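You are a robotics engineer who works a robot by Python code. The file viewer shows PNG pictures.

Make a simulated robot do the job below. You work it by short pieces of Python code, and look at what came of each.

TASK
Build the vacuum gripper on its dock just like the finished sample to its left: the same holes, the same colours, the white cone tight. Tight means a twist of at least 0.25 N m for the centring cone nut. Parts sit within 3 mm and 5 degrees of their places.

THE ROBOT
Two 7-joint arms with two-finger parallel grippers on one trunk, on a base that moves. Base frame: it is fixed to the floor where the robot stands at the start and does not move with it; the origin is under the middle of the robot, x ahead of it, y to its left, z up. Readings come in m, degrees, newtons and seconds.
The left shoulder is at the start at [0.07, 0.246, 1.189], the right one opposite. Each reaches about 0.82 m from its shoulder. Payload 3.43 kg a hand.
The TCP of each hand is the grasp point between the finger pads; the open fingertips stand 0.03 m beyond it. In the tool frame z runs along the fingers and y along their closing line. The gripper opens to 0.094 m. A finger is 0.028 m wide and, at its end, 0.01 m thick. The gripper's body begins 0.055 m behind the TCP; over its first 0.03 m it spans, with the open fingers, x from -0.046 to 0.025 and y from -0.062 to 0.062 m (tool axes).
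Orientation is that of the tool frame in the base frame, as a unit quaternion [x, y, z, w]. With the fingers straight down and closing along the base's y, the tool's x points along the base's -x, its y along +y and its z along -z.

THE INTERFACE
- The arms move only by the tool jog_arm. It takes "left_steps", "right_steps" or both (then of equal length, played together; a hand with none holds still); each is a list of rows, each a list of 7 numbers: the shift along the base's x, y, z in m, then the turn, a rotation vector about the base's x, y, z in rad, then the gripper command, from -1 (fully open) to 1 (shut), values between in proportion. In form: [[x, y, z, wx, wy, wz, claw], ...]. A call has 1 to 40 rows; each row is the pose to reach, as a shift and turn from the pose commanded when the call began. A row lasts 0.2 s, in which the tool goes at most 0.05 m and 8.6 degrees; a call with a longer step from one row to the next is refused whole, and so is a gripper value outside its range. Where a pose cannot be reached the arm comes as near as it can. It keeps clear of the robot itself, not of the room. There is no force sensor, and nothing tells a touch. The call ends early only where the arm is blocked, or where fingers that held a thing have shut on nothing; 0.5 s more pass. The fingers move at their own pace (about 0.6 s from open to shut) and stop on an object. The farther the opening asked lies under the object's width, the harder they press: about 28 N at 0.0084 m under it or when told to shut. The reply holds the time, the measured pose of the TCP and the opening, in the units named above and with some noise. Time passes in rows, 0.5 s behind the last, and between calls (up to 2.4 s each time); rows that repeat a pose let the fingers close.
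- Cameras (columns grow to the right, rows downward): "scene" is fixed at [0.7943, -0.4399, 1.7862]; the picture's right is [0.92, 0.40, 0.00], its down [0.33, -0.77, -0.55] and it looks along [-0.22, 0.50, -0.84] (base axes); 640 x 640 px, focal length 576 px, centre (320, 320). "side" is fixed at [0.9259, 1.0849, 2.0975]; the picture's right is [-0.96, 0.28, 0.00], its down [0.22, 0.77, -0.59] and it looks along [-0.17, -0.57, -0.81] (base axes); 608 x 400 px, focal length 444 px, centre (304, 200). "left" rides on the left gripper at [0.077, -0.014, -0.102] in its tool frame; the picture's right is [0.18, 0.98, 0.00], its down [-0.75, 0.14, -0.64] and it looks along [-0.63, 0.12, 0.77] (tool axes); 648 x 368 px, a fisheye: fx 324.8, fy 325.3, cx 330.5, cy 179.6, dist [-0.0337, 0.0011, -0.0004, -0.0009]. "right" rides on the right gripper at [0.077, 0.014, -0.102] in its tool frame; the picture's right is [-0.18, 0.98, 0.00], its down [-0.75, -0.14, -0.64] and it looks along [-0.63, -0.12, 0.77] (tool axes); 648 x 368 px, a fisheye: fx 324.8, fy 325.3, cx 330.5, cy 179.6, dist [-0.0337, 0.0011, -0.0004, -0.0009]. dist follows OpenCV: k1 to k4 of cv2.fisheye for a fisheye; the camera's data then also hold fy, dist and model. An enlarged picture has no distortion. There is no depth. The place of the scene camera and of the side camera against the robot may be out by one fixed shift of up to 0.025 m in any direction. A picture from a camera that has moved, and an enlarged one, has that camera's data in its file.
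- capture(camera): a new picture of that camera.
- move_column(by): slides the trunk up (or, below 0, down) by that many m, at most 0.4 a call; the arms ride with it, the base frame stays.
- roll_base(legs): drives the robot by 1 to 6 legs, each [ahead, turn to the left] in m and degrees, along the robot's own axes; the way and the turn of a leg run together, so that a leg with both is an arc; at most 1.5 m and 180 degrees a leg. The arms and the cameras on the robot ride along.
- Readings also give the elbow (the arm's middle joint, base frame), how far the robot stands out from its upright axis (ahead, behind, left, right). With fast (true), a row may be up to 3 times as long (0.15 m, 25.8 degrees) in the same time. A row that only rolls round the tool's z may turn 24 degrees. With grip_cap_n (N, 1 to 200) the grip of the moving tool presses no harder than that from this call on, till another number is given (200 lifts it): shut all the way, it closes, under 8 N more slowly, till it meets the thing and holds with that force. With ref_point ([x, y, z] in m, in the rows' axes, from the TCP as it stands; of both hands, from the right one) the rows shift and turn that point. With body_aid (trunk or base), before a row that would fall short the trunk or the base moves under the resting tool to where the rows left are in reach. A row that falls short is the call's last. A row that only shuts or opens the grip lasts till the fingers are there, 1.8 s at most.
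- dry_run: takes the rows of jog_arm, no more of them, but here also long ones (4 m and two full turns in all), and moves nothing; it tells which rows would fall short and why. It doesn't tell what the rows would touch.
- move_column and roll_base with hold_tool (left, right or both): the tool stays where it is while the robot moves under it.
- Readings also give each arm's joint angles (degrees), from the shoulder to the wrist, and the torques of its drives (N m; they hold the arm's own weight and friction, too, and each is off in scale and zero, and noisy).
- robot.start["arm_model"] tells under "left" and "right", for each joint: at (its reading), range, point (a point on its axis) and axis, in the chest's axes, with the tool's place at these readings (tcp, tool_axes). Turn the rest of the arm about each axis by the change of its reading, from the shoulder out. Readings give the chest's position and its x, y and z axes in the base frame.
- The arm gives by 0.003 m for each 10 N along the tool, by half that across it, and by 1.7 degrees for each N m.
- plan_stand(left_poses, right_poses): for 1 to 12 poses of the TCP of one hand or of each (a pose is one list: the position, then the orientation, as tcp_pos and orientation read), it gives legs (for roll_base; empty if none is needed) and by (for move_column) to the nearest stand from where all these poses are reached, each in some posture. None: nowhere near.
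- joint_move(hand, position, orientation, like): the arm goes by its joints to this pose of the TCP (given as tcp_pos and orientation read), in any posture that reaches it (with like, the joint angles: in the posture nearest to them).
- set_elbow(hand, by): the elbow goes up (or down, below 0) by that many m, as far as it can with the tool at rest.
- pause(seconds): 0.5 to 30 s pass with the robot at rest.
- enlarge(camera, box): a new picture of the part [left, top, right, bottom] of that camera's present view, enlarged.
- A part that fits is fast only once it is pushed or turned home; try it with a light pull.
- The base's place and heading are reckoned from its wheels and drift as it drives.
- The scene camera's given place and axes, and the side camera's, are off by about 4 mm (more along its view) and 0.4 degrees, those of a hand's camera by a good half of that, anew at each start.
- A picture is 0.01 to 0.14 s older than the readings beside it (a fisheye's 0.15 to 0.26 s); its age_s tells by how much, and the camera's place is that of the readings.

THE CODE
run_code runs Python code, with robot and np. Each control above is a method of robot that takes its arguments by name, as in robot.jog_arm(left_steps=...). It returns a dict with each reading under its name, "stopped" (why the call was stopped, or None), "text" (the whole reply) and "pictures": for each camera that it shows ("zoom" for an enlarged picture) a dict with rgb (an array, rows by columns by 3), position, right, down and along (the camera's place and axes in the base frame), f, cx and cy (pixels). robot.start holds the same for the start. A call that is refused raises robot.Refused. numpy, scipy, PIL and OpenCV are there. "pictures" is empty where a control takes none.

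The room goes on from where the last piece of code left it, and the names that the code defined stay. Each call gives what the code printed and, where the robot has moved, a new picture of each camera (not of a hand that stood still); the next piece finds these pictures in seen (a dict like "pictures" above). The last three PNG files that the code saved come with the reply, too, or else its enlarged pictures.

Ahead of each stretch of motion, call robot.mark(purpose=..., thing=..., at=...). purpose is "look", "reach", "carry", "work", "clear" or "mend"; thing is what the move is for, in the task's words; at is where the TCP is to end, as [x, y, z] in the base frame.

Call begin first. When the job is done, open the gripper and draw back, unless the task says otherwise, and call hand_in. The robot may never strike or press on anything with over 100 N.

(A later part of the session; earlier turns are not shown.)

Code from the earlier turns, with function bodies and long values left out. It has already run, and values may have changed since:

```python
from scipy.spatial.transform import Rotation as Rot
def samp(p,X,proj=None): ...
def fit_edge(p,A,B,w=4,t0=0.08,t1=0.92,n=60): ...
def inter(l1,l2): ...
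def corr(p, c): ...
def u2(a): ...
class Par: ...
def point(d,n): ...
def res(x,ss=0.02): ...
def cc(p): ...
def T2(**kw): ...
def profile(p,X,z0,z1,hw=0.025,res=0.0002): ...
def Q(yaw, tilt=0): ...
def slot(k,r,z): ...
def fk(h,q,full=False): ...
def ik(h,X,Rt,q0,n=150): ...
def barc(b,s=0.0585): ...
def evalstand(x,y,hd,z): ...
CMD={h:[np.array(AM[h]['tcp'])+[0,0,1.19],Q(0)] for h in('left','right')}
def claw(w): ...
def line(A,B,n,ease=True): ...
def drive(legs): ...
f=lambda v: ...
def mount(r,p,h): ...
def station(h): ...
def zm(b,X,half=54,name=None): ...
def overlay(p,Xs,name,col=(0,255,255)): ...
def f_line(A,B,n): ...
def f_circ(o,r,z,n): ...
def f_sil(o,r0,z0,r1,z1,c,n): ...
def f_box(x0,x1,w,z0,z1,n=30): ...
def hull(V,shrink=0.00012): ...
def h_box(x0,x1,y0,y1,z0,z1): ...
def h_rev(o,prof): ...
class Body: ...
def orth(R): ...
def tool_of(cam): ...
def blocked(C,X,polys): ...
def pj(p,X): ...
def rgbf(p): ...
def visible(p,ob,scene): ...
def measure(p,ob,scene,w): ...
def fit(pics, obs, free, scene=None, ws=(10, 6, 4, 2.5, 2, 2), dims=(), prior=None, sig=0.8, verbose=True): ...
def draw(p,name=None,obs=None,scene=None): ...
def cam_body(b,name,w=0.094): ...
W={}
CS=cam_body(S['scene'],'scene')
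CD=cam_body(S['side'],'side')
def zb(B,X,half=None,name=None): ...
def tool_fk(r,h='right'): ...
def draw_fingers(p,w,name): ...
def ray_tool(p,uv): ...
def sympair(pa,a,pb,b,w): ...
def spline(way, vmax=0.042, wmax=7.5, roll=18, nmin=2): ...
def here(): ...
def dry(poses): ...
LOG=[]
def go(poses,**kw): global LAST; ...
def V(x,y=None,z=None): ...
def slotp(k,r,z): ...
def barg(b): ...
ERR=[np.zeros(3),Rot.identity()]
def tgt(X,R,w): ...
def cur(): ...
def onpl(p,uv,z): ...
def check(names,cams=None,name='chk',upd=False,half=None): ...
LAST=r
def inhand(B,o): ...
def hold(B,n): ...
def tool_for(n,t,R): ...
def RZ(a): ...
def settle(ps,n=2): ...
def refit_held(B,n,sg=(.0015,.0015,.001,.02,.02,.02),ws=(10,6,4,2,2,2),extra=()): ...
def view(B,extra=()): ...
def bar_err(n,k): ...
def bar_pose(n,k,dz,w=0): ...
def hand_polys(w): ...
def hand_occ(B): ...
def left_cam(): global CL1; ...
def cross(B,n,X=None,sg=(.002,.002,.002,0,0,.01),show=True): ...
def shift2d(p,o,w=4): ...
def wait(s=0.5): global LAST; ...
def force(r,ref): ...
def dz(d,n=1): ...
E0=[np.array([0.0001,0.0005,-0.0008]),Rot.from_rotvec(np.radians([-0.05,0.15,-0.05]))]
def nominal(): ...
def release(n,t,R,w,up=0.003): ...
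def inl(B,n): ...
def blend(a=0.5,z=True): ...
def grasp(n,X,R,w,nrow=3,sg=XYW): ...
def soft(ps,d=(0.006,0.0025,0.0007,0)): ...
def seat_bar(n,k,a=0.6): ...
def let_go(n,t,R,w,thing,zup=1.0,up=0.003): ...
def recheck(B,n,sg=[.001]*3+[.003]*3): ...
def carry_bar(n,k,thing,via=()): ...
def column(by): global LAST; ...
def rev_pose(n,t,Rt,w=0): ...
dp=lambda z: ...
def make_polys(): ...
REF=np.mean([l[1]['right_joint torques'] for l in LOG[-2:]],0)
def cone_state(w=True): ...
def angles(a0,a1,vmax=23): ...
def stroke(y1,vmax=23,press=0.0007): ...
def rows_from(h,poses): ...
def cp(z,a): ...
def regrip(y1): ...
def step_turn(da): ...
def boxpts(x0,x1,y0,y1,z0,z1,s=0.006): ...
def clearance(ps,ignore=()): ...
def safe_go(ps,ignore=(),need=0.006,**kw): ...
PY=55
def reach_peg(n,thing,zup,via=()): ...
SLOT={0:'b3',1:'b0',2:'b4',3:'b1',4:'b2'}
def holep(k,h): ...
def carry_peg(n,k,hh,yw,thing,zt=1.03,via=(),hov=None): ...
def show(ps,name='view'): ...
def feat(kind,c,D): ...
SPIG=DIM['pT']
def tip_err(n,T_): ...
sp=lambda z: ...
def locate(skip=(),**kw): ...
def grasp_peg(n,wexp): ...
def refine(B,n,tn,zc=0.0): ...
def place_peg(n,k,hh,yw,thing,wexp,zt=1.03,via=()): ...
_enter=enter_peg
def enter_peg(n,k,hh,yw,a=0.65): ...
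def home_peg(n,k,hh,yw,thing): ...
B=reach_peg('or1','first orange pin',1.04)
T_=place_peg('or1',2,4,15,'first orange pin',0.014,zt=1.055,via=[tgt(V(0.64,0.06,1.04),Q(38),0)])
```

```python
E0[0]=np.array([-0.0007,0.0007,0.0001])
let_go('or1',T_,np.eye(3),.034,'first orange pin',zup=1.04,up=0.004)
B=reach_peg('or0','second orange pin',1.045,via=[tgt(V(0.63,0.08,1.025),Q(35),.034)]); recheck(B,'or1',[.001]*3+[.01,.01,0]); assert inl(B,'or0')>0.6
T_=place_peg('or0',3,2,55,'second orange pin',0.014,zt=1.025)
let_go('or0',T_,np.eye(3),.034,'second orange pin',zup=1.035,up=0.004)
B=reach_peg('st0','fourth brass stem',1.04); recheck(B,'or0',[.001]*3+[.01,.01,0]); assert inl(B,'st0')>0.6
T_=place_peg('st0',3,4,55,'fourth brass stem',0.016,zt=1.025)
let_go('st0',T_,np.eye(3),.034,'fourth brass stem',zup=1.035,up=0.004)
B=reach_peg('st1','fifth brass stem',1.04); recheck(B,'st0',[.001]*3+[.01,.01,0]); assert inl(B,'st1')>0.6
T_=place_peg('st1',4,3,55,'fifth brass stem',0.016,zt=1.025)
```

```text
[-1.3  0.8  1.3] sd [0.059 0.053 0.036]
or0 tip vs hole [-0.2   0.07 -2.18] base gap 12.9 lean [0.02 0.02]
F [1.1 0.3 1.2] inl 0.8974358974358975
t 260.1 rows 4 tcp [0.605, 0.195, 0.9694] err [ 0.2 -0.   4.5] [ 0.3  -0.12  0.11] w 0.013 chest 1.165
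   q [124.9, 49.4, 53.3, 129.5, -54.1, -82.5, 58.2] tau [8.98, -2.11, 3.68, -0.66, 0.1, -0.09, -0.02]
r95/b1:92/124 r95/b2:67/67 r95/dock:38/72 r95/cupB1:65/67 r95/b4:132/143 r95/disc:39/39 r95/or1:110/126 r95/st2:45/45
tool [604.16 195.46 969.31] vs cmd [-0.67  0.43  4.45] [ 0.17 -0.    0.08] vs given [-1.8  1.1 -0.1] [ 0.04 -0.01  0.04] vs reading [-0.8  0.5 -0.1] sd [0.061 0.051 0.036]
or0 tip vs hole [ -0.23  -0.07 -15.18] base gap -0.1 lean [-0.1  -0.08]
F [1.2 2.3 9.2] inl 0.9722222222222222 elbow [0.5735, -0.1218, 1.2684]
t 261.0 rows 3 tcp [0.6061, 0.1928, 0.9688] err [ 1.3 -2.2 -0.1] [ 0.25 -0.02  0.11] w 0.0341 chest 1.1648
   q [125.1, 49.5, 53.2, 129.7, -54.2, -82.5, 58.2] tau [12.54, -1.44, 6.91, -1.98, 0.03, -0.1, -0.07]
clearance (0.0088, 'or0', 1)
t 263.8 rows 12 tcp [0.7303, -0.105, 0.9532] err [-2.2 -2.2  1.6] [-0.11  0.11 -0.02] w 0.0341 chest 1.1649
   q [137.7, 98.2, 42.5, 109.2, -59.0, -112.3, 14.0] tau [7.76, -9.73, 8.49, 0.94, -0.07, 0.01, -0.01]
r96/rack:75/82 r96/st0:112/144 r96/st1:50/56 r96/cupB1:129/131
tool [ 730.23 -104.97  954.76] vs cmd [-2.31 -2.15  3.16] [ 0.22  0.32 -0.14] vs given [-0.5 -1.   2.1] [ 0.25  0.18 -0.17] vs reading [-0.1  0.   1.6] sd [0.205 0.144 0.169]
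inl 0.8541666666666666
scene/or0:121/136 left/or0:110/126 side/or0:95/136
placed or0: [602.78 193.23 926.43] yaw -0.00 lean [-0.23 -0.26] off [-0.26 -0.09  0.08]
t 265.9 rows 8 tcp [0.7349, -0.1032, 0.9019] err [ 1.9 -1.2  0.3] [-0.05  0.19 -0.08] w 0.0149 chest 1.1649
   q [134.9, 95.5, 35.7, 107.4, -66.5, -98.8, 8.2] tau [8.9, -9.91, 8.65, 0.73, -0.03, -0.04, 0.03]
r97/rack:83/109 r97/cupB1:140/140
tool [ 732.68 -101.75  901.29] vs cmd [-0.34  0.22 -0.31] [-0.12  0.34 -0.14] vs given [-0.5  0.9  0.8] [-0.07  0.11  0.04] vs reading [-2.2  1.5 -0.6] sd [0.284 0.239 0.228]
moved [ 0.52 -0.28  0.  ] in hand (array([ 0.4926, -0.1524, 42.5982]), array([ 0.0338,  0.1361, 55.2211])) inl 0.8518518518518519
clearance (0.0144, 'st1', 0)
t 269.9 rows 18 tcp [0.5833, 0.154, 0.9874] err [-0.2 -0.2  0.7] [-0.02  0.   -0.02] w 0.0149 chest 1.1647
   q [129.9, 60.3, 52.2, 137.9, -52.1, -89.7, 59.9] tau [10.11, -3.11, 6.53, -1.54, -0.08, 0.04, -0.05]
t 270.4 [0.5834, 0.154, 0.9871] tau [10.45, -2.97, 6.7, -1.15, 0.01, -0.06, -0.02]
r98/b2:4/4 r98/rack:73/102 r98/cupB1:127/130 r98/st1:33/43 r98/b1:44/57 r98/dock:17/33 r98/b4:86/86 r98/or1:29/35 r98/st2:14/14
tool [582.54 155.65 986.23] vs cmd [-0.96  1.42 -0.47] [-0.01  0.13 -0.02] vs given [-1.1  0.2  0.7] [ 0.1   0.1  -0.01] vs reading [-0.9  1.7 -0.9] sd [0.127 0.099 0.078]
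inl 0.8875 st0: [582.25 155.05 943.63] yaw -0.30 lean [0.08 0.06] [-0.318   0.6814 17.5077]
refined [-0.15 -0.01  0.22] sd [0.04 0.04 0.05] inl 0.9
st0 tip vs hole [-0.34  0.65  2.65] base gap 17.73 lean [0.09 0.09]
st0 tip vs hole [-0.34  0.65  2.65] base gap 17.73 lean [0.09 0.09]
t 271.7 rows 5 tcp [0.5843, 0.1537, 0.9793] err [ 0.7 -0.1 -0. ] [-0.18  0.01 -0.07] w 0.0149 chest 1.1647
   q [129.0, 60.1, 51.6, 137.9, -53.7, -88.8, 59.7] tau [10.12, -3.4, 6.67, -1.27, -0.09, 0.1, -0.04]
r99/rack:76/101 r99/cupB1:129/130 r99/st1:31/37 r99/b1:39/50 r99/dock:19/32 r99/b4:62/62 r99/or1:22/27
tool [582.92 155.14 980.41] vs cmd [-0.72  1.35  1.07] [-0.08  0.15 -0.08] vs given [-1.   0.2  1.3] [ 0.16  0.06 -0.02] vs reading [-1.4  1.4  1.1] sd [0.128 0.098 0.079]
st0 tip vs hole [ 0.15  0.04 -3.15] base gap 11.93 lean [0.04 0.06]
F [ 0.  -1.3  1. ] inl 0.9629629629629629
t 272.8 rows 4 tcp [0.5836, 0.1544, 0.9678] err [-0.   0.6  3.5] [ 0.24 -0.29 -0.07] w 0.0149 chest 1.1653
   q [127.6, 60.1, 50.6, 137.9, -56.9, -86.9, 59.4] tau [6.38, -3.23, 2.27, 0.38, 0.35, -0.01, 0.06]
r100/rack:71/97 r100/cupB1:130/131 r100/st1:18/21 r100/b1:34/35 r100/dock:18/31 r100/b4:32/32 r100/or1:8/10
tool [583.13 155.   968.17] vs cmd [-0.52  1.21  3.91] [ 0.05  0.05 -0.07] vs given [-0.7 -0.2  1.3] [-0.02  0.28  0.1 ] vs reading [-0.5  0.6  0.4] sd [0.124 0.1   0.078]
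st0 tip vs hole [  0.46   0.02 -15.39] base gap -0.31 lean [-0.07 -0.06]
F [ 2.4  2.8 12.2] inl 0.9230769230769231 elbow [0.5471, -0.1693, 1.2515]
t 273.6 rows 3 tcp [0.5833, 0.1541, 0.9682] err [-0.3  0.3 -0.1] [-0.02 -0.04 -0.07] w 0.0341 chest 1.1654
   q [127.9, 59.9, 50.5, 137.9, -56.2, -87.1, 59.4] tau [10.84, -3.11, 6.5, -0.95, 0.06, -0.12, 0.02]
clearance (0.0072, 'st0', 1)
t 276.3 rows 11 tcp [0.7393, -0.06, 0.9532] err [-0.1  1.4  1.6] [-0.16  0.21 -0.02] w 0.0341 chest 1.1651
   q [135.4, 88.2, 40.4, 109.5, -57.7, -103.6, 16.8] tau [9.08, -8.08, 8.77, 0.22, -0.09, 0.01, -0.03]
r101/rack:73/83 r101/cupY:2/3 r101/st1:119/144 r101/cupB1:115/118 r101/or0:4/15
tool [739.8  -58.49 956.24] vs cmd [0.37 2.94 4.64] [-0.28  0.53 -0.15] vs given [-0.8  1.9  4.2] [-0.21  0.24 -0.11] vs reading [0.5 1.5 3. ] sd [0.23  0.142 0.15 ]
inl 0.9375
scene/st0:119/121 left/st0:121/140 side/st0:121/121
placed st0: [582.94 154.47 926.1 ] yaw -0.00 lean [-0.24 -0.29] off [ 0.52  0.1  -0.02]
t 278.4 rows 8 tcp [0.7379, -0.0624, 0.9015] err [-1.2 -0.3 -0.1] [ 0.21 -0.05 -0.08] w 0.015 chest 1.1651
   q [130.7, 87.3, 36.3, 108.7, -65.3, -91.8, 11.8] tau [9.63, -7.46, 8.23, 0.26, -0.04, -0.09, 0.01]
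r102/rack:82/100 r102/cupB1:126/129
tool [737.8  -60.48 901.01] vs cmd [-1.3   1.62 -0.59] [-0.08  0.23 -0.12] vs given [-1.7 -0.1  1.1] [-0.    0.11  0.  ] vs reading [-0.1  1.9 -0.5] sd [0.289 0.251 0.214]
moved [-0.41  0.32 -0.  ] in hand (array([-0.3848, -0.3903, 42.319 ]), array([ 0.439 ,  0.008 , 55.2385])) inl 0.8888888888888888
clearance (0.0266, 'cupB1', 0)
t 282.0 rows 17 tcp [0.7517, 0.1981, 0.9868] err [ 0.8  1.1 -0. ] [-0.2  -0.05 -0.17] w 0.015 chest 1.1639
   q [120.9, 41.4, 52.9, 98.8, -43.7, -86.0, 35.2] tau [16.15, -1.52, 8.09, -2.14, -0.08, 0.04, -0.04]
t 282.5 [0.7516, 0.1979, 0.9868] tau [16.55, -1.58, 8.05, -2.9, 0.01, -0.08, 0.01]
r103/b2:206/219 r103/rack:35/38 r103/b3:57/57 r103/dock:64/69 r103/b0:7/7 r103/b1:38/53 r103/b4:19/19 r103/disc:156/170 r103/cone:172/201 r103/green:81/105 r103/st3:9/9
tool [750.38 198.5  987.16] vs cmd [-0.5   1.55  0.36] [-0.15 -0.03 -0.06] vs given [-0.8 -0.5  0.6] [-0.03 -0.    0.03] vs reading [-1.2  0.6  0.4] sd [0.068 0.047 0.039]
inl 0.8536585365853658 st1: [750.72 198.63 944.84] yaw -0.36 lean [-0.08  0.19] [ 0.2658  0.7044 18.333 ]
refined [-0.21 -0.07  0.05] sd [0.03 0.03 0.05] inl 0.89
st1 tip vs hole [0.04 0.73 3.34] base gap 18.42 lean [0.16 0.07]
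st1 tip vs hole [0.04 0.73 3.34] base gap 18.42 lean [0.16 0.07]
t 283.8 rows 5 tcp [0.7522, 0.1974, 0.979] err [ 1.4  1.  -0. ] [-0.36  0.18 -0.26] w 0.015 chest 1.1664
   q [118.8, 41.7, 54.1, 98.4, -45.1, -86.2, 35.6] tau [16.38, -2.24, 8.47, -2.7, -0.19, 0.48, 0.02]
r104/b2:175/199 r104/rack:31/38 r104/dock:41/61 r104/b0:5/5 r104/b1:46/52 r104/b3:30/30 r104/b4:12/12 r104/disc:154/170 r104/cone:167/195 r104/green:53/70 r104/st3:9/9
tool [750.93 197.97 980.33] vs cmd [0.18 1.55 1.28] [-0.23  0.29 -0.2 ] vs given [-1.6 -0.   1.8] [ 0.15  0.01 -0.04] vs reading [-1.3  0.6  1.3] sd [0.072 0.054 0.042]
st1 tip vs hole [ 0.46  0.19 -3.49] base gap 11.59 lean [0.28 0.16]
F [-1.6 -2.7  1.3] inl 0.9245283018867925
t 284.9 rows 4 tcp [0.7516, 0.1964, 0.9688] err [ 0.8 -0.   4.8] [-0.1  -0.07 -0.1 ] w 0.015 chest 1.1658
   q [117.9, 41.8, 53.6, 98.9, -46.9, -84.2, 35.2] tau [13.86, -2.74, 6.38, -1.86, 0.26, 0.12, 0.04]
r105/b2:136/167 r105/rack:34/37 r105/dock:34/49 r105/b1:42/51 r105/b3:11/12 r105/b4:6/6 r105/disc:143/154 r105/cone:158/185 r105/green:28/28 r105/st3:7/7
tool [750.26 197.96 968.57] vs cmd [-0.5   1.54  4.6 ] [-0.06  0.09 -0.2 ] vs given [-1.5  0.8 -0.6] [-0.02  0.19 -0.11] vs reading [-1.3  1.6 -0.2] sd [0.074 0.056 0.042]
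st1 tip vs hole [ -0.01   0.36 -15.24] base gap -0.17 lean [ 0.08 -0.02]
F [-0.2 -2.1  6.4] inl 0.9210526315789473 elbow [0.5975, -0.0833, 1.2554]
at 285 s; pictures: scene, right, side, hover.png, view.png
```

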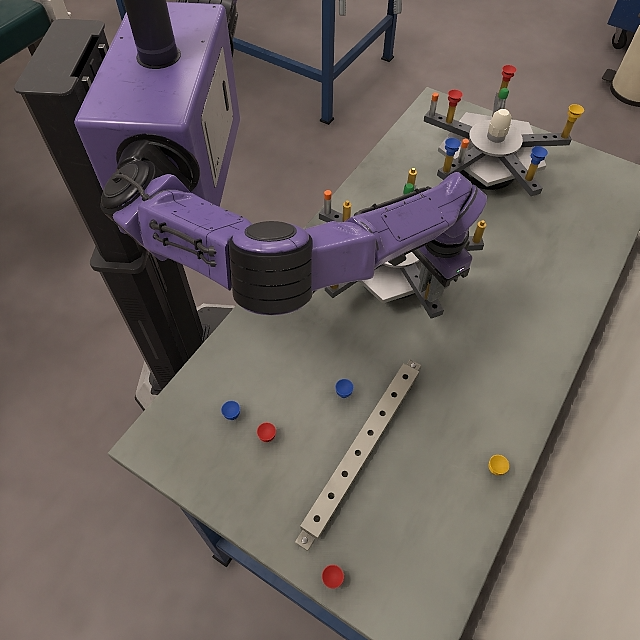

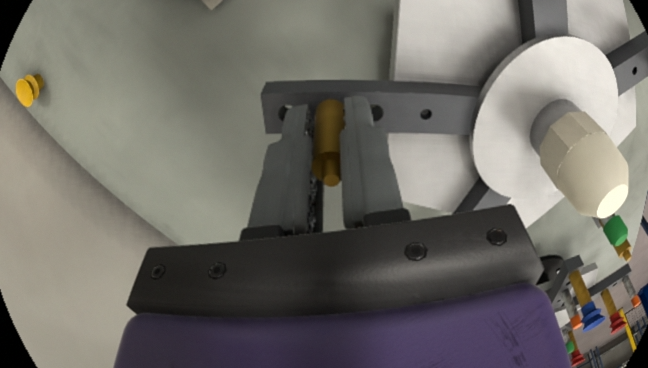

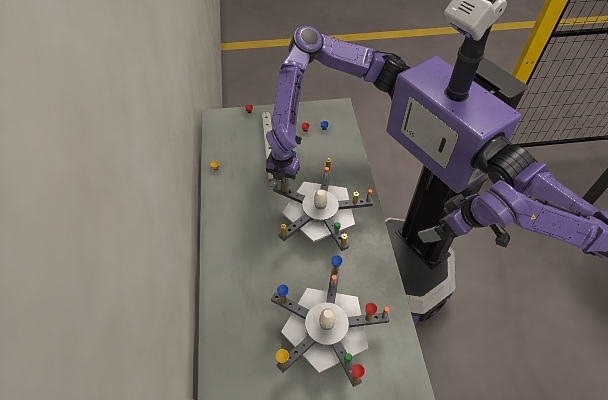

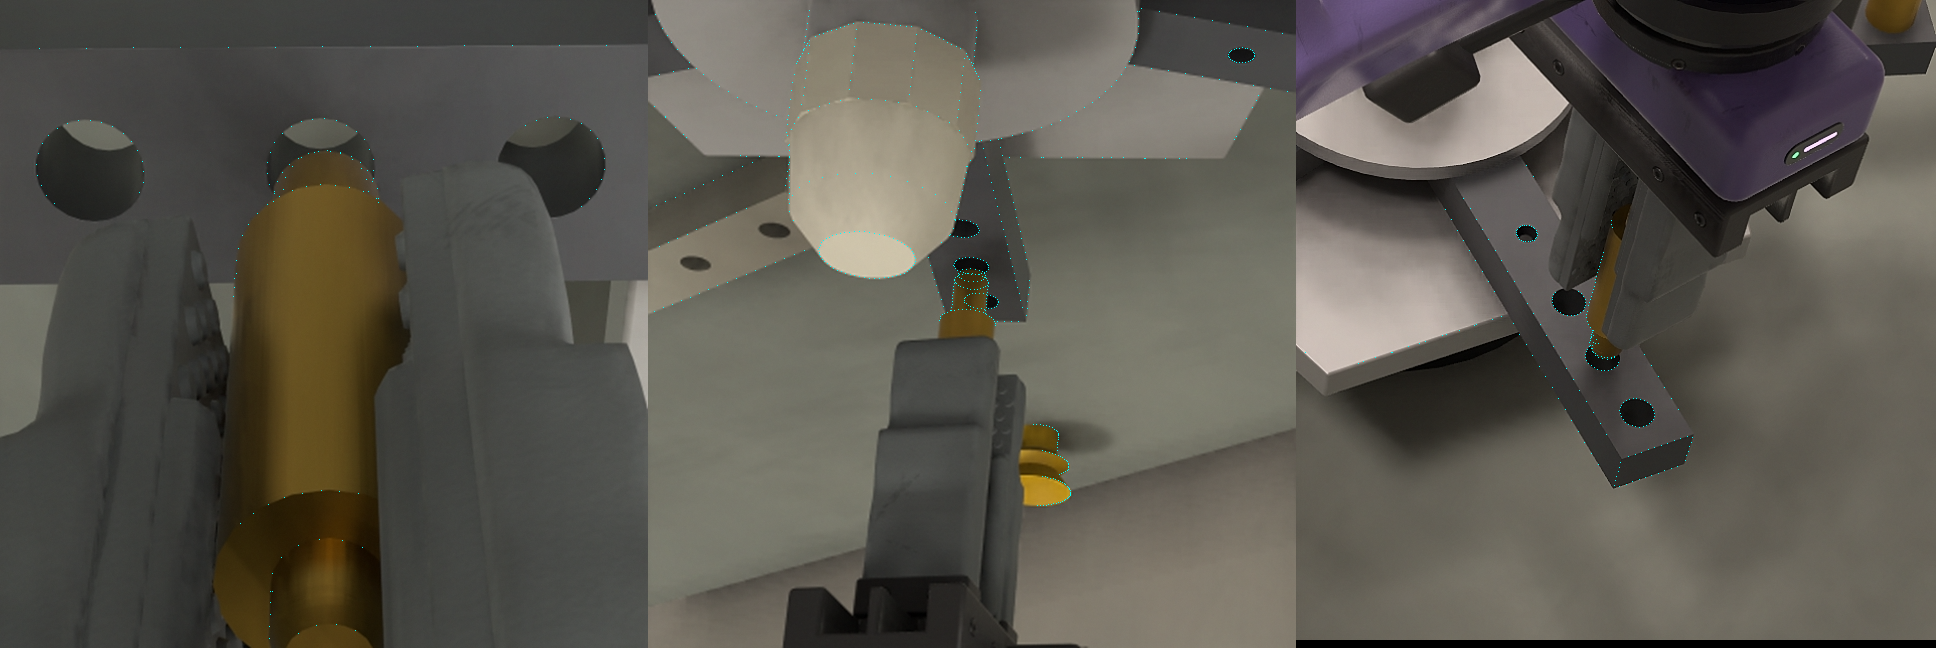

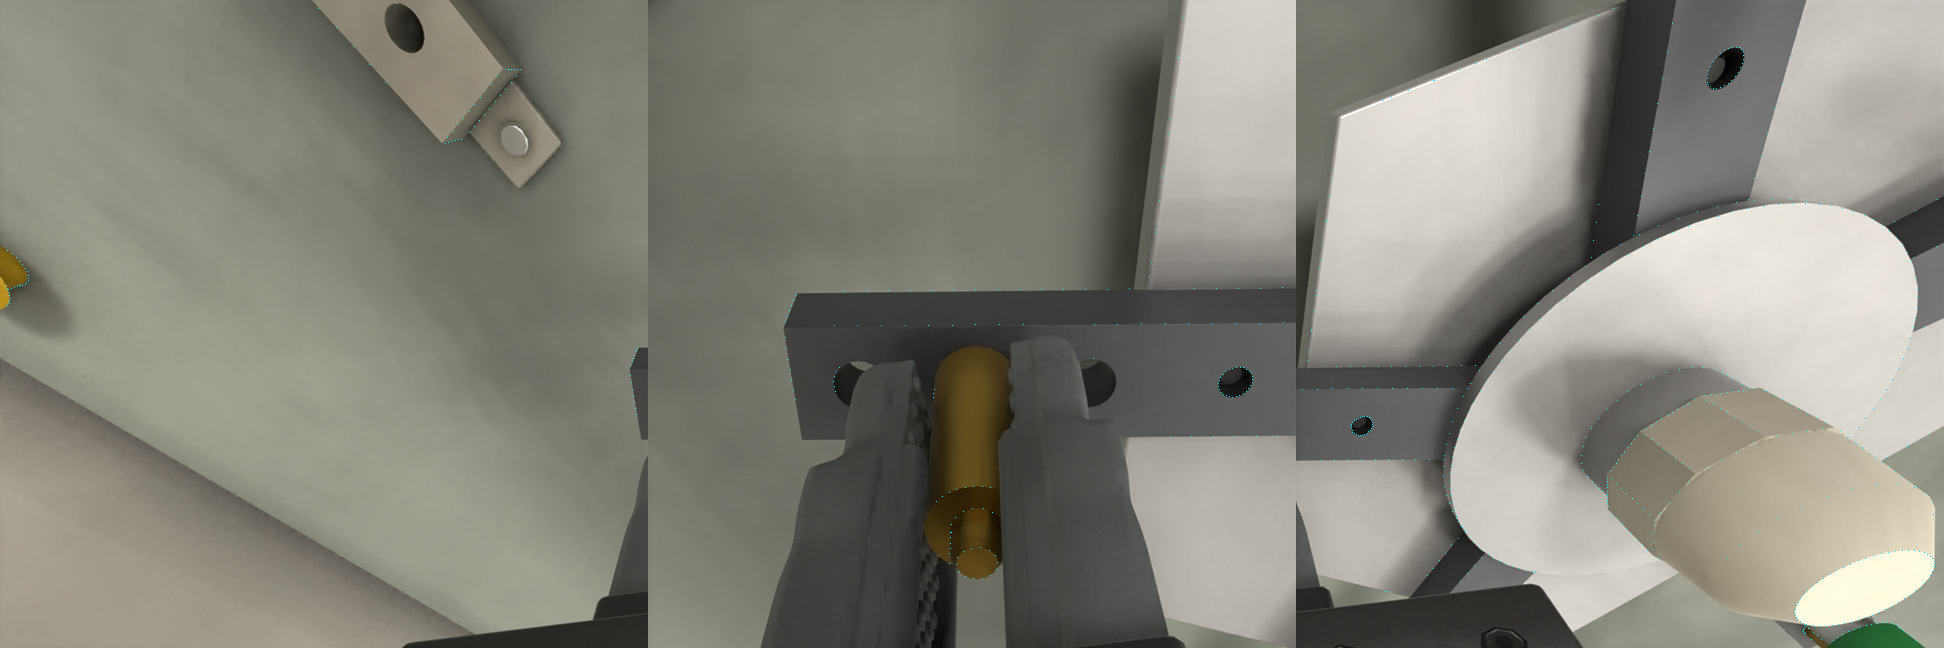

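```python
def stemtop(s): o=W[s]; return o.t+o.R[:,2]*0.045
def cup_grip(n,R): return W[n].t+[0,0,.02]-R.apply([0,0,.015])
def reach_cup(n,R,thing,zup,via=(),zt=0.975):
    g=cup_grip(n,R); h=here(); w=0.05
    robot.mark(purpose='reach',thing=thing,at=list(g))
    safe_go(spline([h,(V(h[0],zup),h[1],h[2]),*via,tgt(V(g,zt),R,w),tgt(g+[0,0,.035],R,w)],vmax=0.044,wmax=8.2),need=0.004)
    B=locate(); print('inl',inl(B,n)); return B
def grasp_cup(n,R):
    blend(0.3,False); B=grasp(n,cup_grip(n,R),R,.05,nrow=3,sg=[.003,.003,0,.01,.01,0]); print(W[n]); view(B)
    assert 0.025<LAST['right_width']<0.034 and inl(B,n)>0.55; return B
def cup_err(n,s):
    o=W[n]; e=(o.t-stemtop(s))*1e3; print(n,'base vs stem shoulder',np.round(e,2),'lean',np.round(np.degrees(o.R[:2,2]),2)); return e
def carry_cup(n,s,R,thing,zt=1.05,via=(),z1=0.96):
    h=here(); nominal(); T_=stemtop(s); E=rev_pose(n,T_+[0,0,.011],R)
    robot.mark(purpose='carry',thing=thing+' onto its stem',at=list(rev_pose(n,T_,R)[0]))
    safe_go(soft(spline([h,(V(h[0],z1),h[1],1.),*via,(V(E[0],zt),E[1],1.),E],vmax=0.042)),ignore=[s]); wait()
    B=locate(show=False); print('inl',inl(B,n)); cup_err(n,s); return B
let_go('st1',T_,np.eye(3),.036,'fifth brass stem',zup=1.035,up=0.004)
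B=reach_cup('cupB1',Q(55),'first blue cup',1.04); recheck(B,'st1',[.001]*3+[.01,.01,0]); assert inl(B,'cupB1')>0.6
B=grasp_cup('cupB1',Q(55))
B=carry_cup('cupB1','st1',Q(55),'first blue cup',via=[tgt(V(0.715,0.11,1.05),Q(55),0)])
print(refine(B,'cupB1','st1')); cup_err('cupB1','st1')
```

```text
t 285.8 rows 3 tcp [0.7502, 0.1959, 0.9697] err [-0.6 -0.5  1.7] [-0.1  -0.07 -0.1 ] w 0.0358 chest 1.166
   q [118.1, 41.9, 53.5, 99.2, -46.9, -84.2, 35.4] tau [16.62, -1.4, 7.96, -2.8, 0.05, -0.11, -0.03]
clearance (0.0092, 'st1', 1)
t 288.3 rows 10 tcp [0.6711, -0.0047, 0.9078] err [ 2.8 -1.9 -2.8] [-0.1  -0.15 -0.02] w 0.0478 chest 1.1646
   q [132.8, 91.8, 35.7, 125.9, -68.1, -97.8, 28.8] tau [7.89, -6.42, 7.64, 1.24, -0.08, 0.0, -0.01]
r106/rack:67/102 r106/cupB1:100/112 r106/b1:13/13
tool [669.8   -2.22 910.34] vs cmd [ 1.46  0.55 -0.26] [ 0.12  0.11 -0.03] vs given [-0.5 -0.1  1.8] [0.21 0.14 0.04] vs reading [-1.3  2.5  2.5] sd [0.156 0.111 0.106]
inl 0.9196428571428571
scene/st1:133/139 left/st1:135/139 side/st1:138/139
placed st1: [750.54 198.17 926.45] yaw -0.00 lean [-0.02 -0.17] off [ 0.11  0.35 -0.01]
t 290.3 rows 7 tcp [0.6677, -0.0037, 0.8745] err [ 0.  -1.  -1.1] [-0.08 -0.13 -0.04] w 0.0295 chest 1.1646
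   q [129.7, 89.4, 32.2, 124.5, -74.1, -89.2, 26.2] tau [8.13, -6.71, 7.77, 1.26, -0.03, -0.01, 0.02]
r107/rack:62/79
tool [668.26  -2.38 873.89] vs cmd [ 0.58  0.35 -1.71] [ 0.07 -0.04 -0.03] vs given [-0.1  0.2 -0.7] [0.02 0.04 0.13] vs reading [ 0.6  1.3 -0.6] sd [0.368 1.48  0.713]
moved [ 1.56 -0.3   0.  ] in hand (array([-0.3726, -0.484 , 32.8682]), array([ 0.935 ,  0.2276, 55.2945])) inl 0.9390243902439024
cupB1: [669.19  -2.38 840.7 ] yaw -0.36 lean [-1.08  0.36]
clearance (0.0308, 'rack', 1)
t 293.4 rows 14 tcp [0.7508, 0.196, 1.015] err [-0.3 -1.1 -0.2] [ 0.09 -0.12 -0.07] w 0.0295 chest 1.1649
   q [123.5, 41.8, 53.9, 98.1, -39.5, -90.0, 35.6] tau [15.88, -1.44, 7.86, -2.62, -0.04, 0.06, 0.03]
t 293.9 [0.7507, 0.1959, 1.015] tau [16.49, -1.93, 7.71, -2.85, 0.03, -0.06, -0.03]
r108/b2:190/221 r108/b3:59/60 r108/dock:64/81 r108/st1:86/96 r108/b0:36/36 r108/b1:50/54 r108/b4:62/65 r108/disc:155/168 r108/cone:174/206 r108/green:103/133 r108/st2:11/11 r108/st3:91/94
tool [ 749.95  197.78 1015.71] vs cmd [-1.18  0.67  0.49] [-0.   -0.04 -0.12] vs given [-1.3  0.5  0.8] [ 0.06  0.1  -0.01] vs reading [-0.8  1.9  0.7] sd [0.068 0.047 0.054]
inl 0.8902439024390244
cupB1 base vs stem shoulder [-0.42 -0.06 11.39] lean [-0.09  0.05]
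refined [ 0.07  0.01 -0.22] sd [0.04 0.04 0.05] inl 0.9
True
cupB1 base vs stem shoulder [-0.23  0.02 11.17] lean [-0.08  0.13]
at 294 s; pictures: scene, right, side, view.png, hover.png
```

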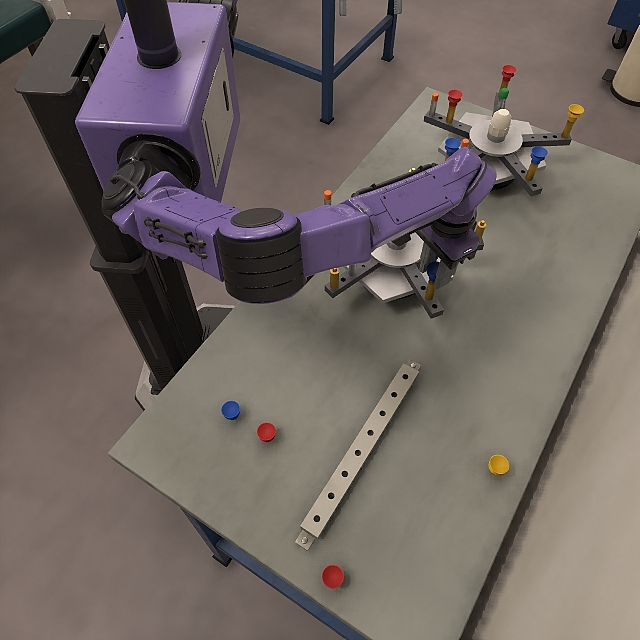

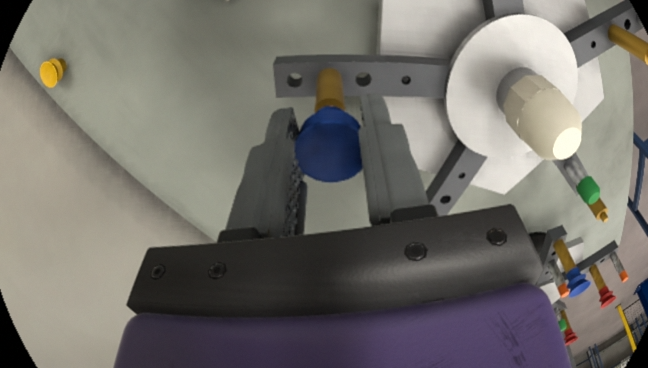

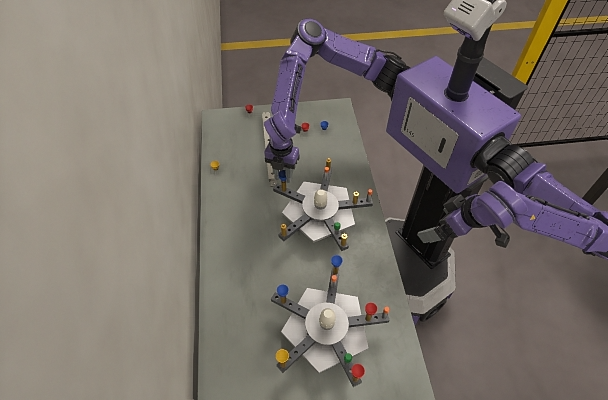

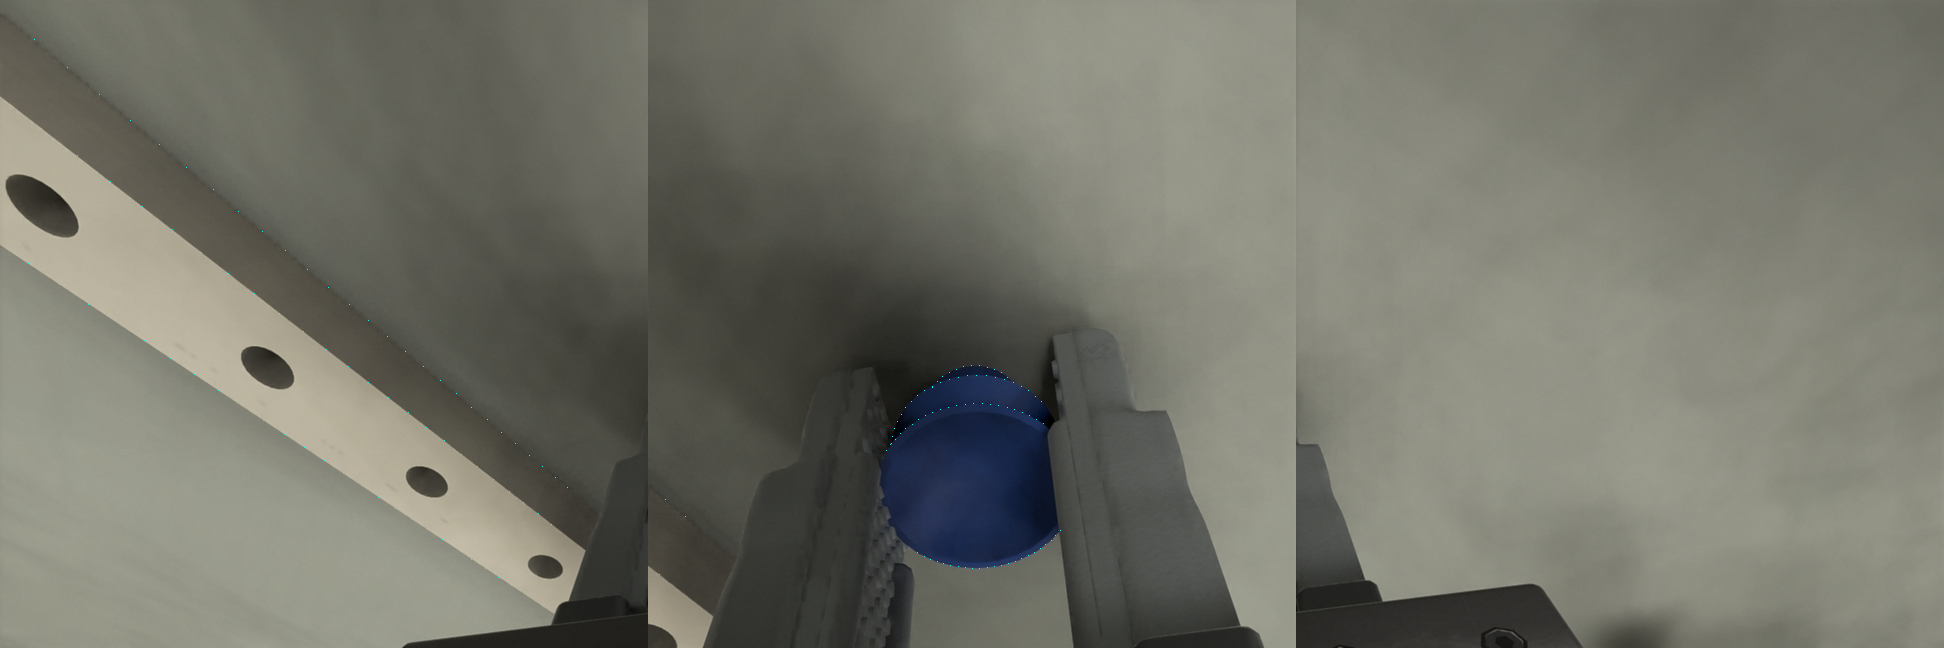

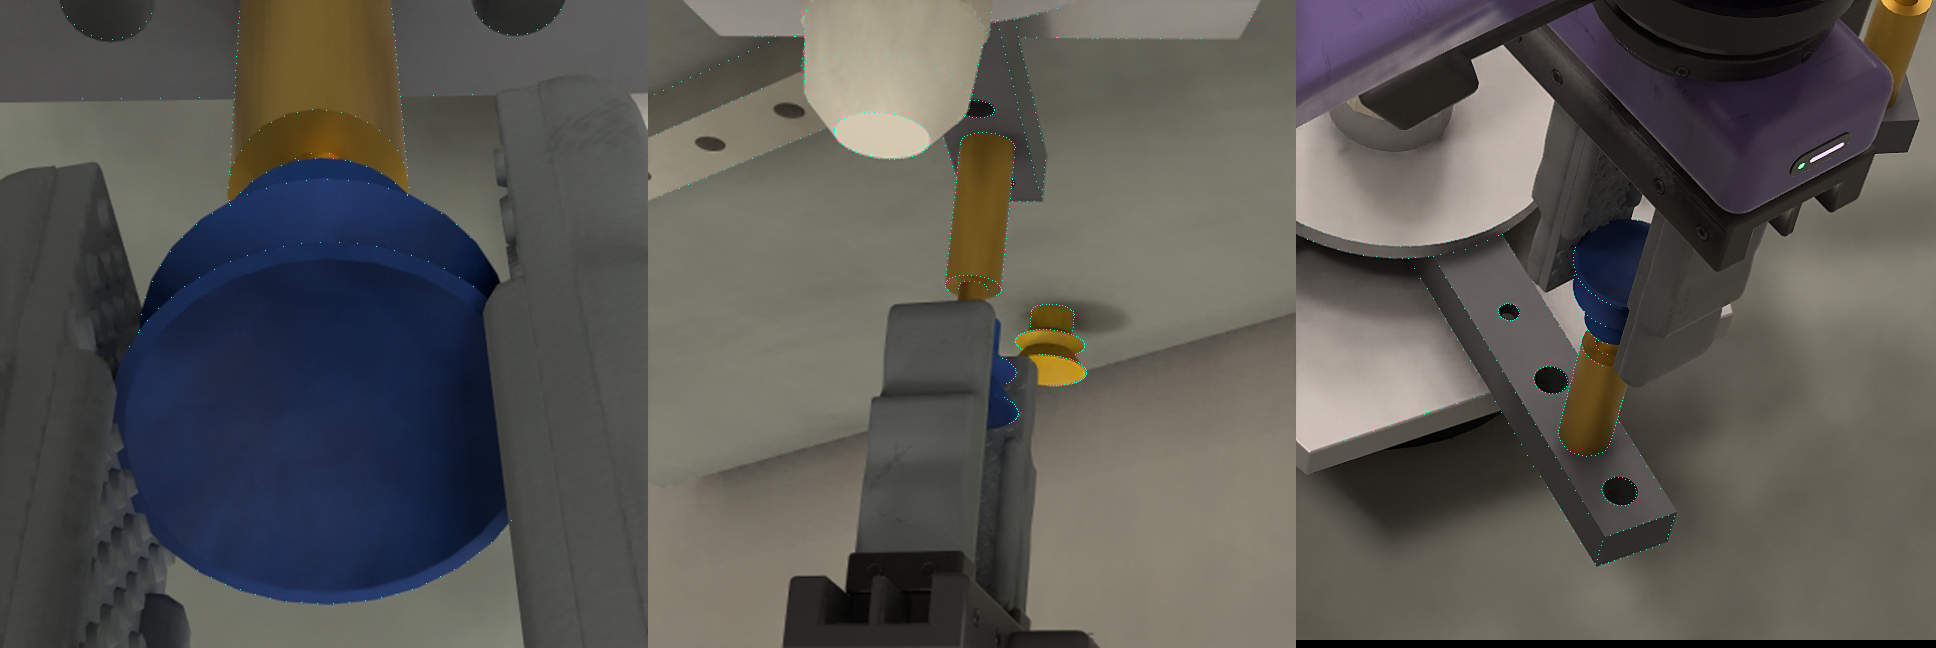

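```python
def cup_state(n,s):
    B=locate(show=False,update=False); e=cup_err(n,s); i=inl(B,n); print('F',force(LAST,REF),'inl',round(i,2)); return B,e,i
def enter_cup(n,s,R,a=0.65):
    global REF
    REF=np.mean([l[1]['right_joint torques'] for l in LOG[-2:]],0); blend(a); T_=stemtop(s)
    go([rev_pose(n,T_+[0,0,0.008+d],R) for d in(0.0015,0.0003,-0.0013,-0.003,-0.0045)])
    B,e,i=cup_state(n,s); view(B); return e[2]<7.0 and np.linalg.norm(e[:2])<0.9 and i>0.6
n,s,R='cupB1','st1',Q(55)
ok=enter_cup(n,s,R)
if ok:
    robot.mark(purpose='work',thing='first blue cup: press home',at=list(rev_pose(n,stemtop(s),R)[0]))
    go(line(here(),rev_pose(n,stemtop(s)+[0,0,-0.003],R),3)); wait(); B,e,i=cup_state(n,s); cross(B,n,sg=(.002,.002,.002,.02,.02,0))
```

```text
t 295.3 rows 5 tcp [0.7512, 0.1965, 1.0078] err [-0.  -0.5  0.1] [-0.12 -0.22 -0.13] w 0.0295 chest 1.1649
   q [122.7, 41.6, 53.5, 98.2, -40.6, -88.7, 35.3] tau [15.73, -2.48, 7.46, -3.01, -0.04, 0.09, 0.0]
r109/rack:32/39 r109/b2:179/216 r109/dock:69/83 r109/st1:66/84 r109/b0:30/31 r109/b1:50/53 r109/b3:55/56 r109/b4:57/58 r109/disc:157/168 r109/cone:174/206 r109/green:119/143 r109/st3:72/72
tool [ 750.4   198.08 1007.69] vs cmd [-0.85  1.07  0.02] [-0.1  -0.07 -0.24] vs given [-1.5 -0.3  1. ] [ 0.08  0.17 -0.03] vs reading [-0.8  1.6 -0.1] sd [0.066 0.046 0.045]
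cupB1 base vs stem shoulder [0.19 0.31 3.2 ] lean [-0.08  0.11]
F [-1.6 -1.9  2.2] inl 0.91
t 296.2 rows 3 tcp [0.7511, 0.1971, 1.0044] err [-0.1  0.1  3.2] [-0.22 -0.27 -0.13] w 0.0295 chest 1.166
   q [122.4, 41.4, 53.4, 98.2, -41.0, -88.2, 35.2] tau [13.29, -1.78, 5.8, -1.51, 0.03, 0.24, -0.05]
t 296.7 [0.7511, 0.1971, 1.0044] tau [13.27, -1.98, 5.85, -1.97, 0.08, 0.17, 0.01]
r110/rack:30/39 r110/b2:162/206 r110/dock:66/82 r110/st1:46/65 r110/b0:25/25 r110/b1:49/53 r110/b3:55/56 r110/b4:56/57 r110/disc:156/168 r110/cone:178/206 r110/green:114/140 r110/st3:57/59
tool [ 750.18  198.19 1004.54] vs cmd [-1.06  1.18  3.37] [-0.12 -0.23 -0.23] vs given [-1.6  1.3  0.1] [-0.01 -0.02  0.07] vs reading [-0.9  1.1  0.1] sd [0.066 0.047 0.045]
cupB1 base vs stem shoulder [0.07 0.4  0.06] lean [-0.24  0.14]
F [-0.3 -0.8  6.7] inl 0.89
scene/cupB1:35/48 left/cupB1:28/32 side/cupB1:50/59
others minus hand camera [ 0.11  0.17 -0.05] [-0.05 -0.13 -0.  ] sd [0.1  0.12 0.07]
at 297 s; pictures: scene, right, side, view.png, cross.png
```

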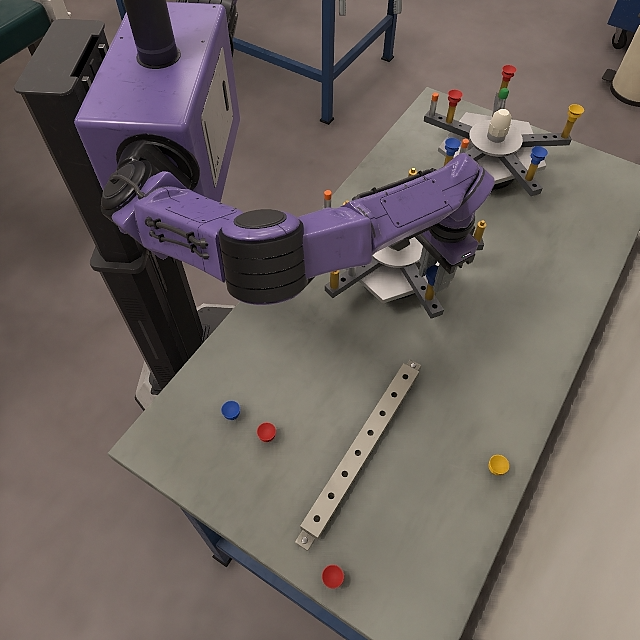

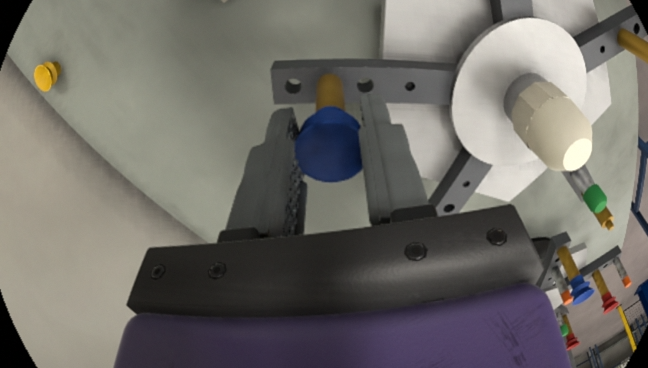

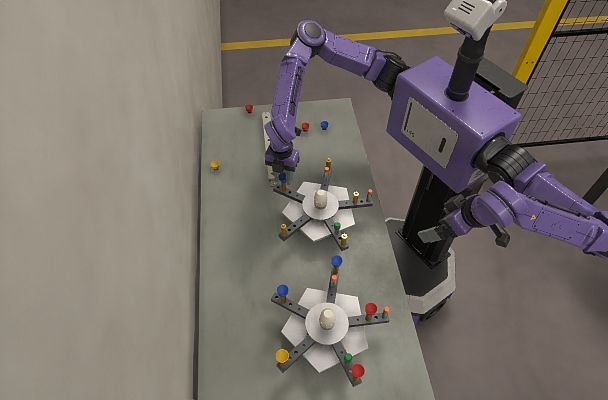

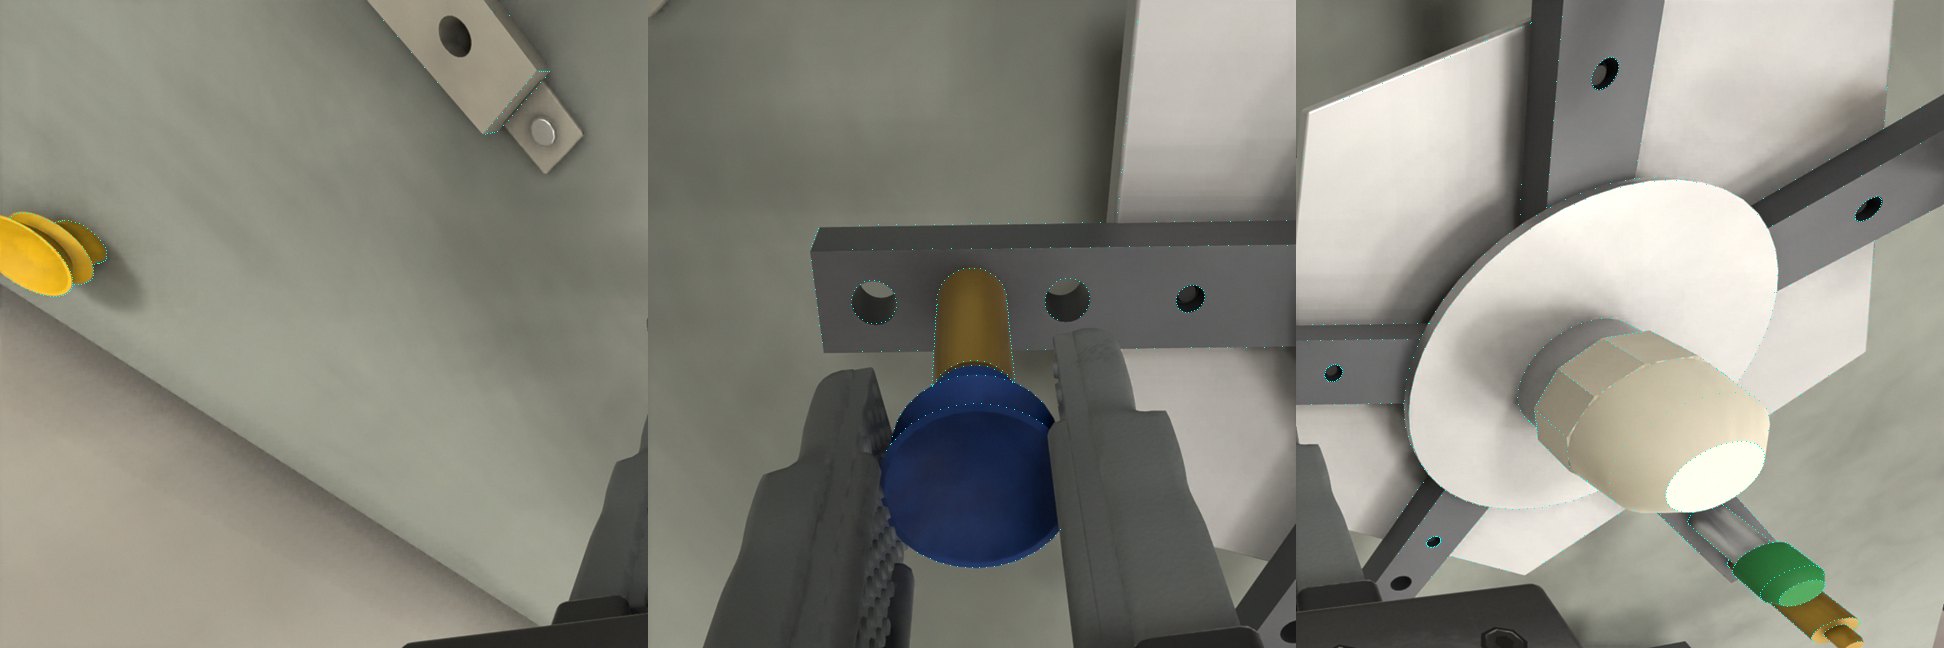

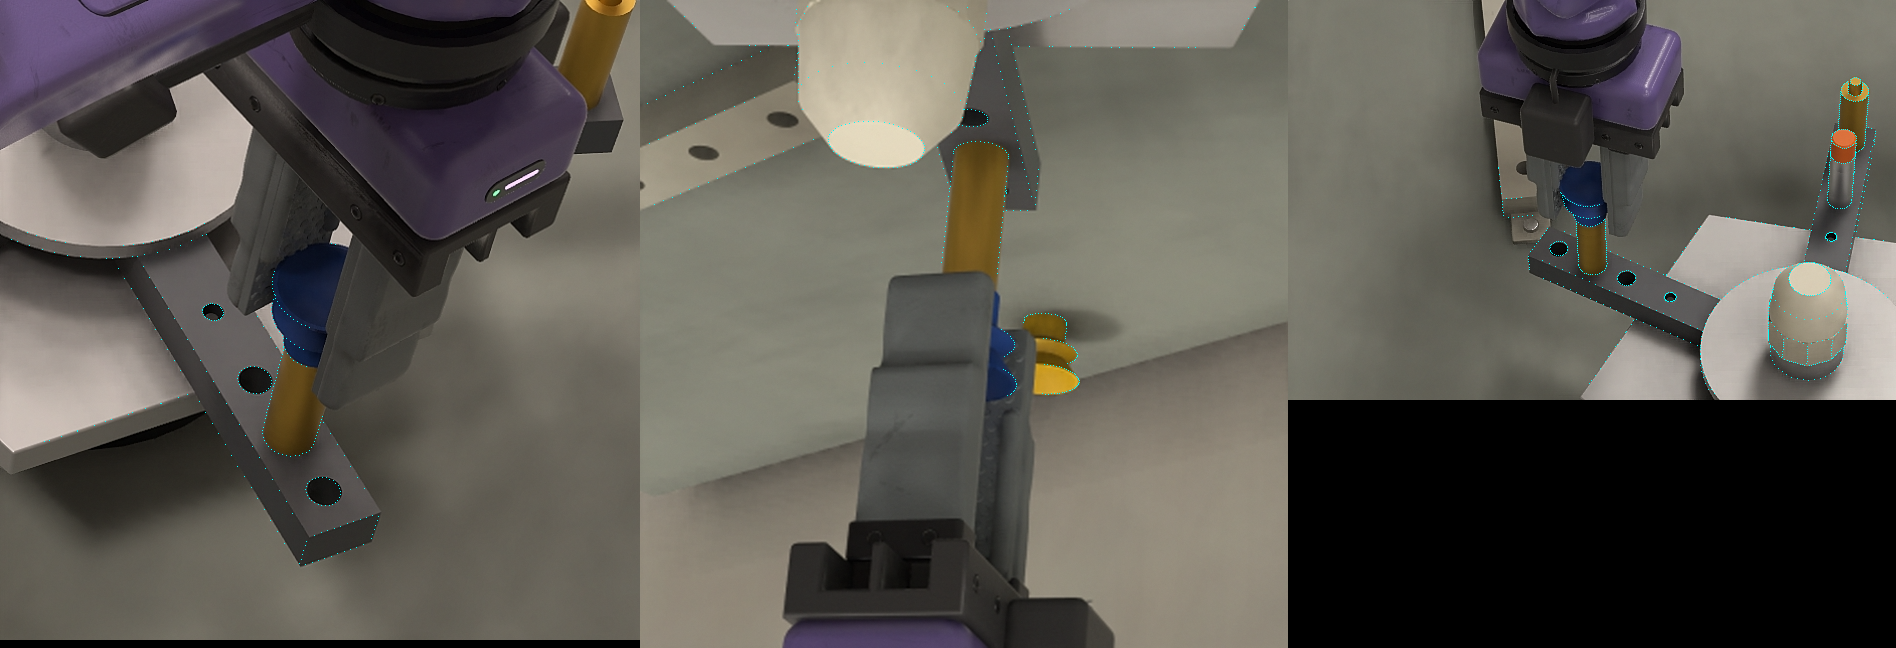

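```python
B,e,i=cup_state(n,s); view(B)
for k,o in W.items():
    if k.startswith('cup') or k.startswith('st'): print(k,np.round(o.t,4))
```

```text
r111/rack:30/39 r111/b2:161/206 r111/dock:67/82 r111/st1:48/65 r111/b0:25/25 r111/b1:49/53 r111/b3:55/56 r111/b4:56/57 r111/disc:157/168 r111/cone:176/206 r111/green:114/140 r111/st3:56/59
tool [ 750.19  198.2  1004.54] vs cmd [-1.06  1.19  3.37] [-0.13 -0.22 -0.23] vs given [-1.6  1.3  0.1] [-0.01 -0.02  0.07] vs reading [-0.9  1.1  0.1] sd [0.066 0.047 0.045]
cupB1 base vs stem shoulder [0.07 0.41 0.06] lean [-0.23  0.14]
F [-0.3 -0.8  6.7] inl 0.88
cupB0 [ 0.5037 -0.1178  0.8407]
cupR0 [ 0.5777 -0.13    0.8407]
cupB1 [0.7505 0.1984 0.9715]
cupR1 [ 0.7657 -0.2949  0.8407]
cupY [ 0.9505 -0.033   0.8407]
st0 [0.5829 0.1545 0.9261]
st1 [0.7505 0.1982 0.9264]
st2 [0.5441 0.3127 0.9268]
st3 [0.6327 0.449  0.9263]
st4 [0.7956 0.3646 0.9264]
at 297 s; pictures: view.png
```

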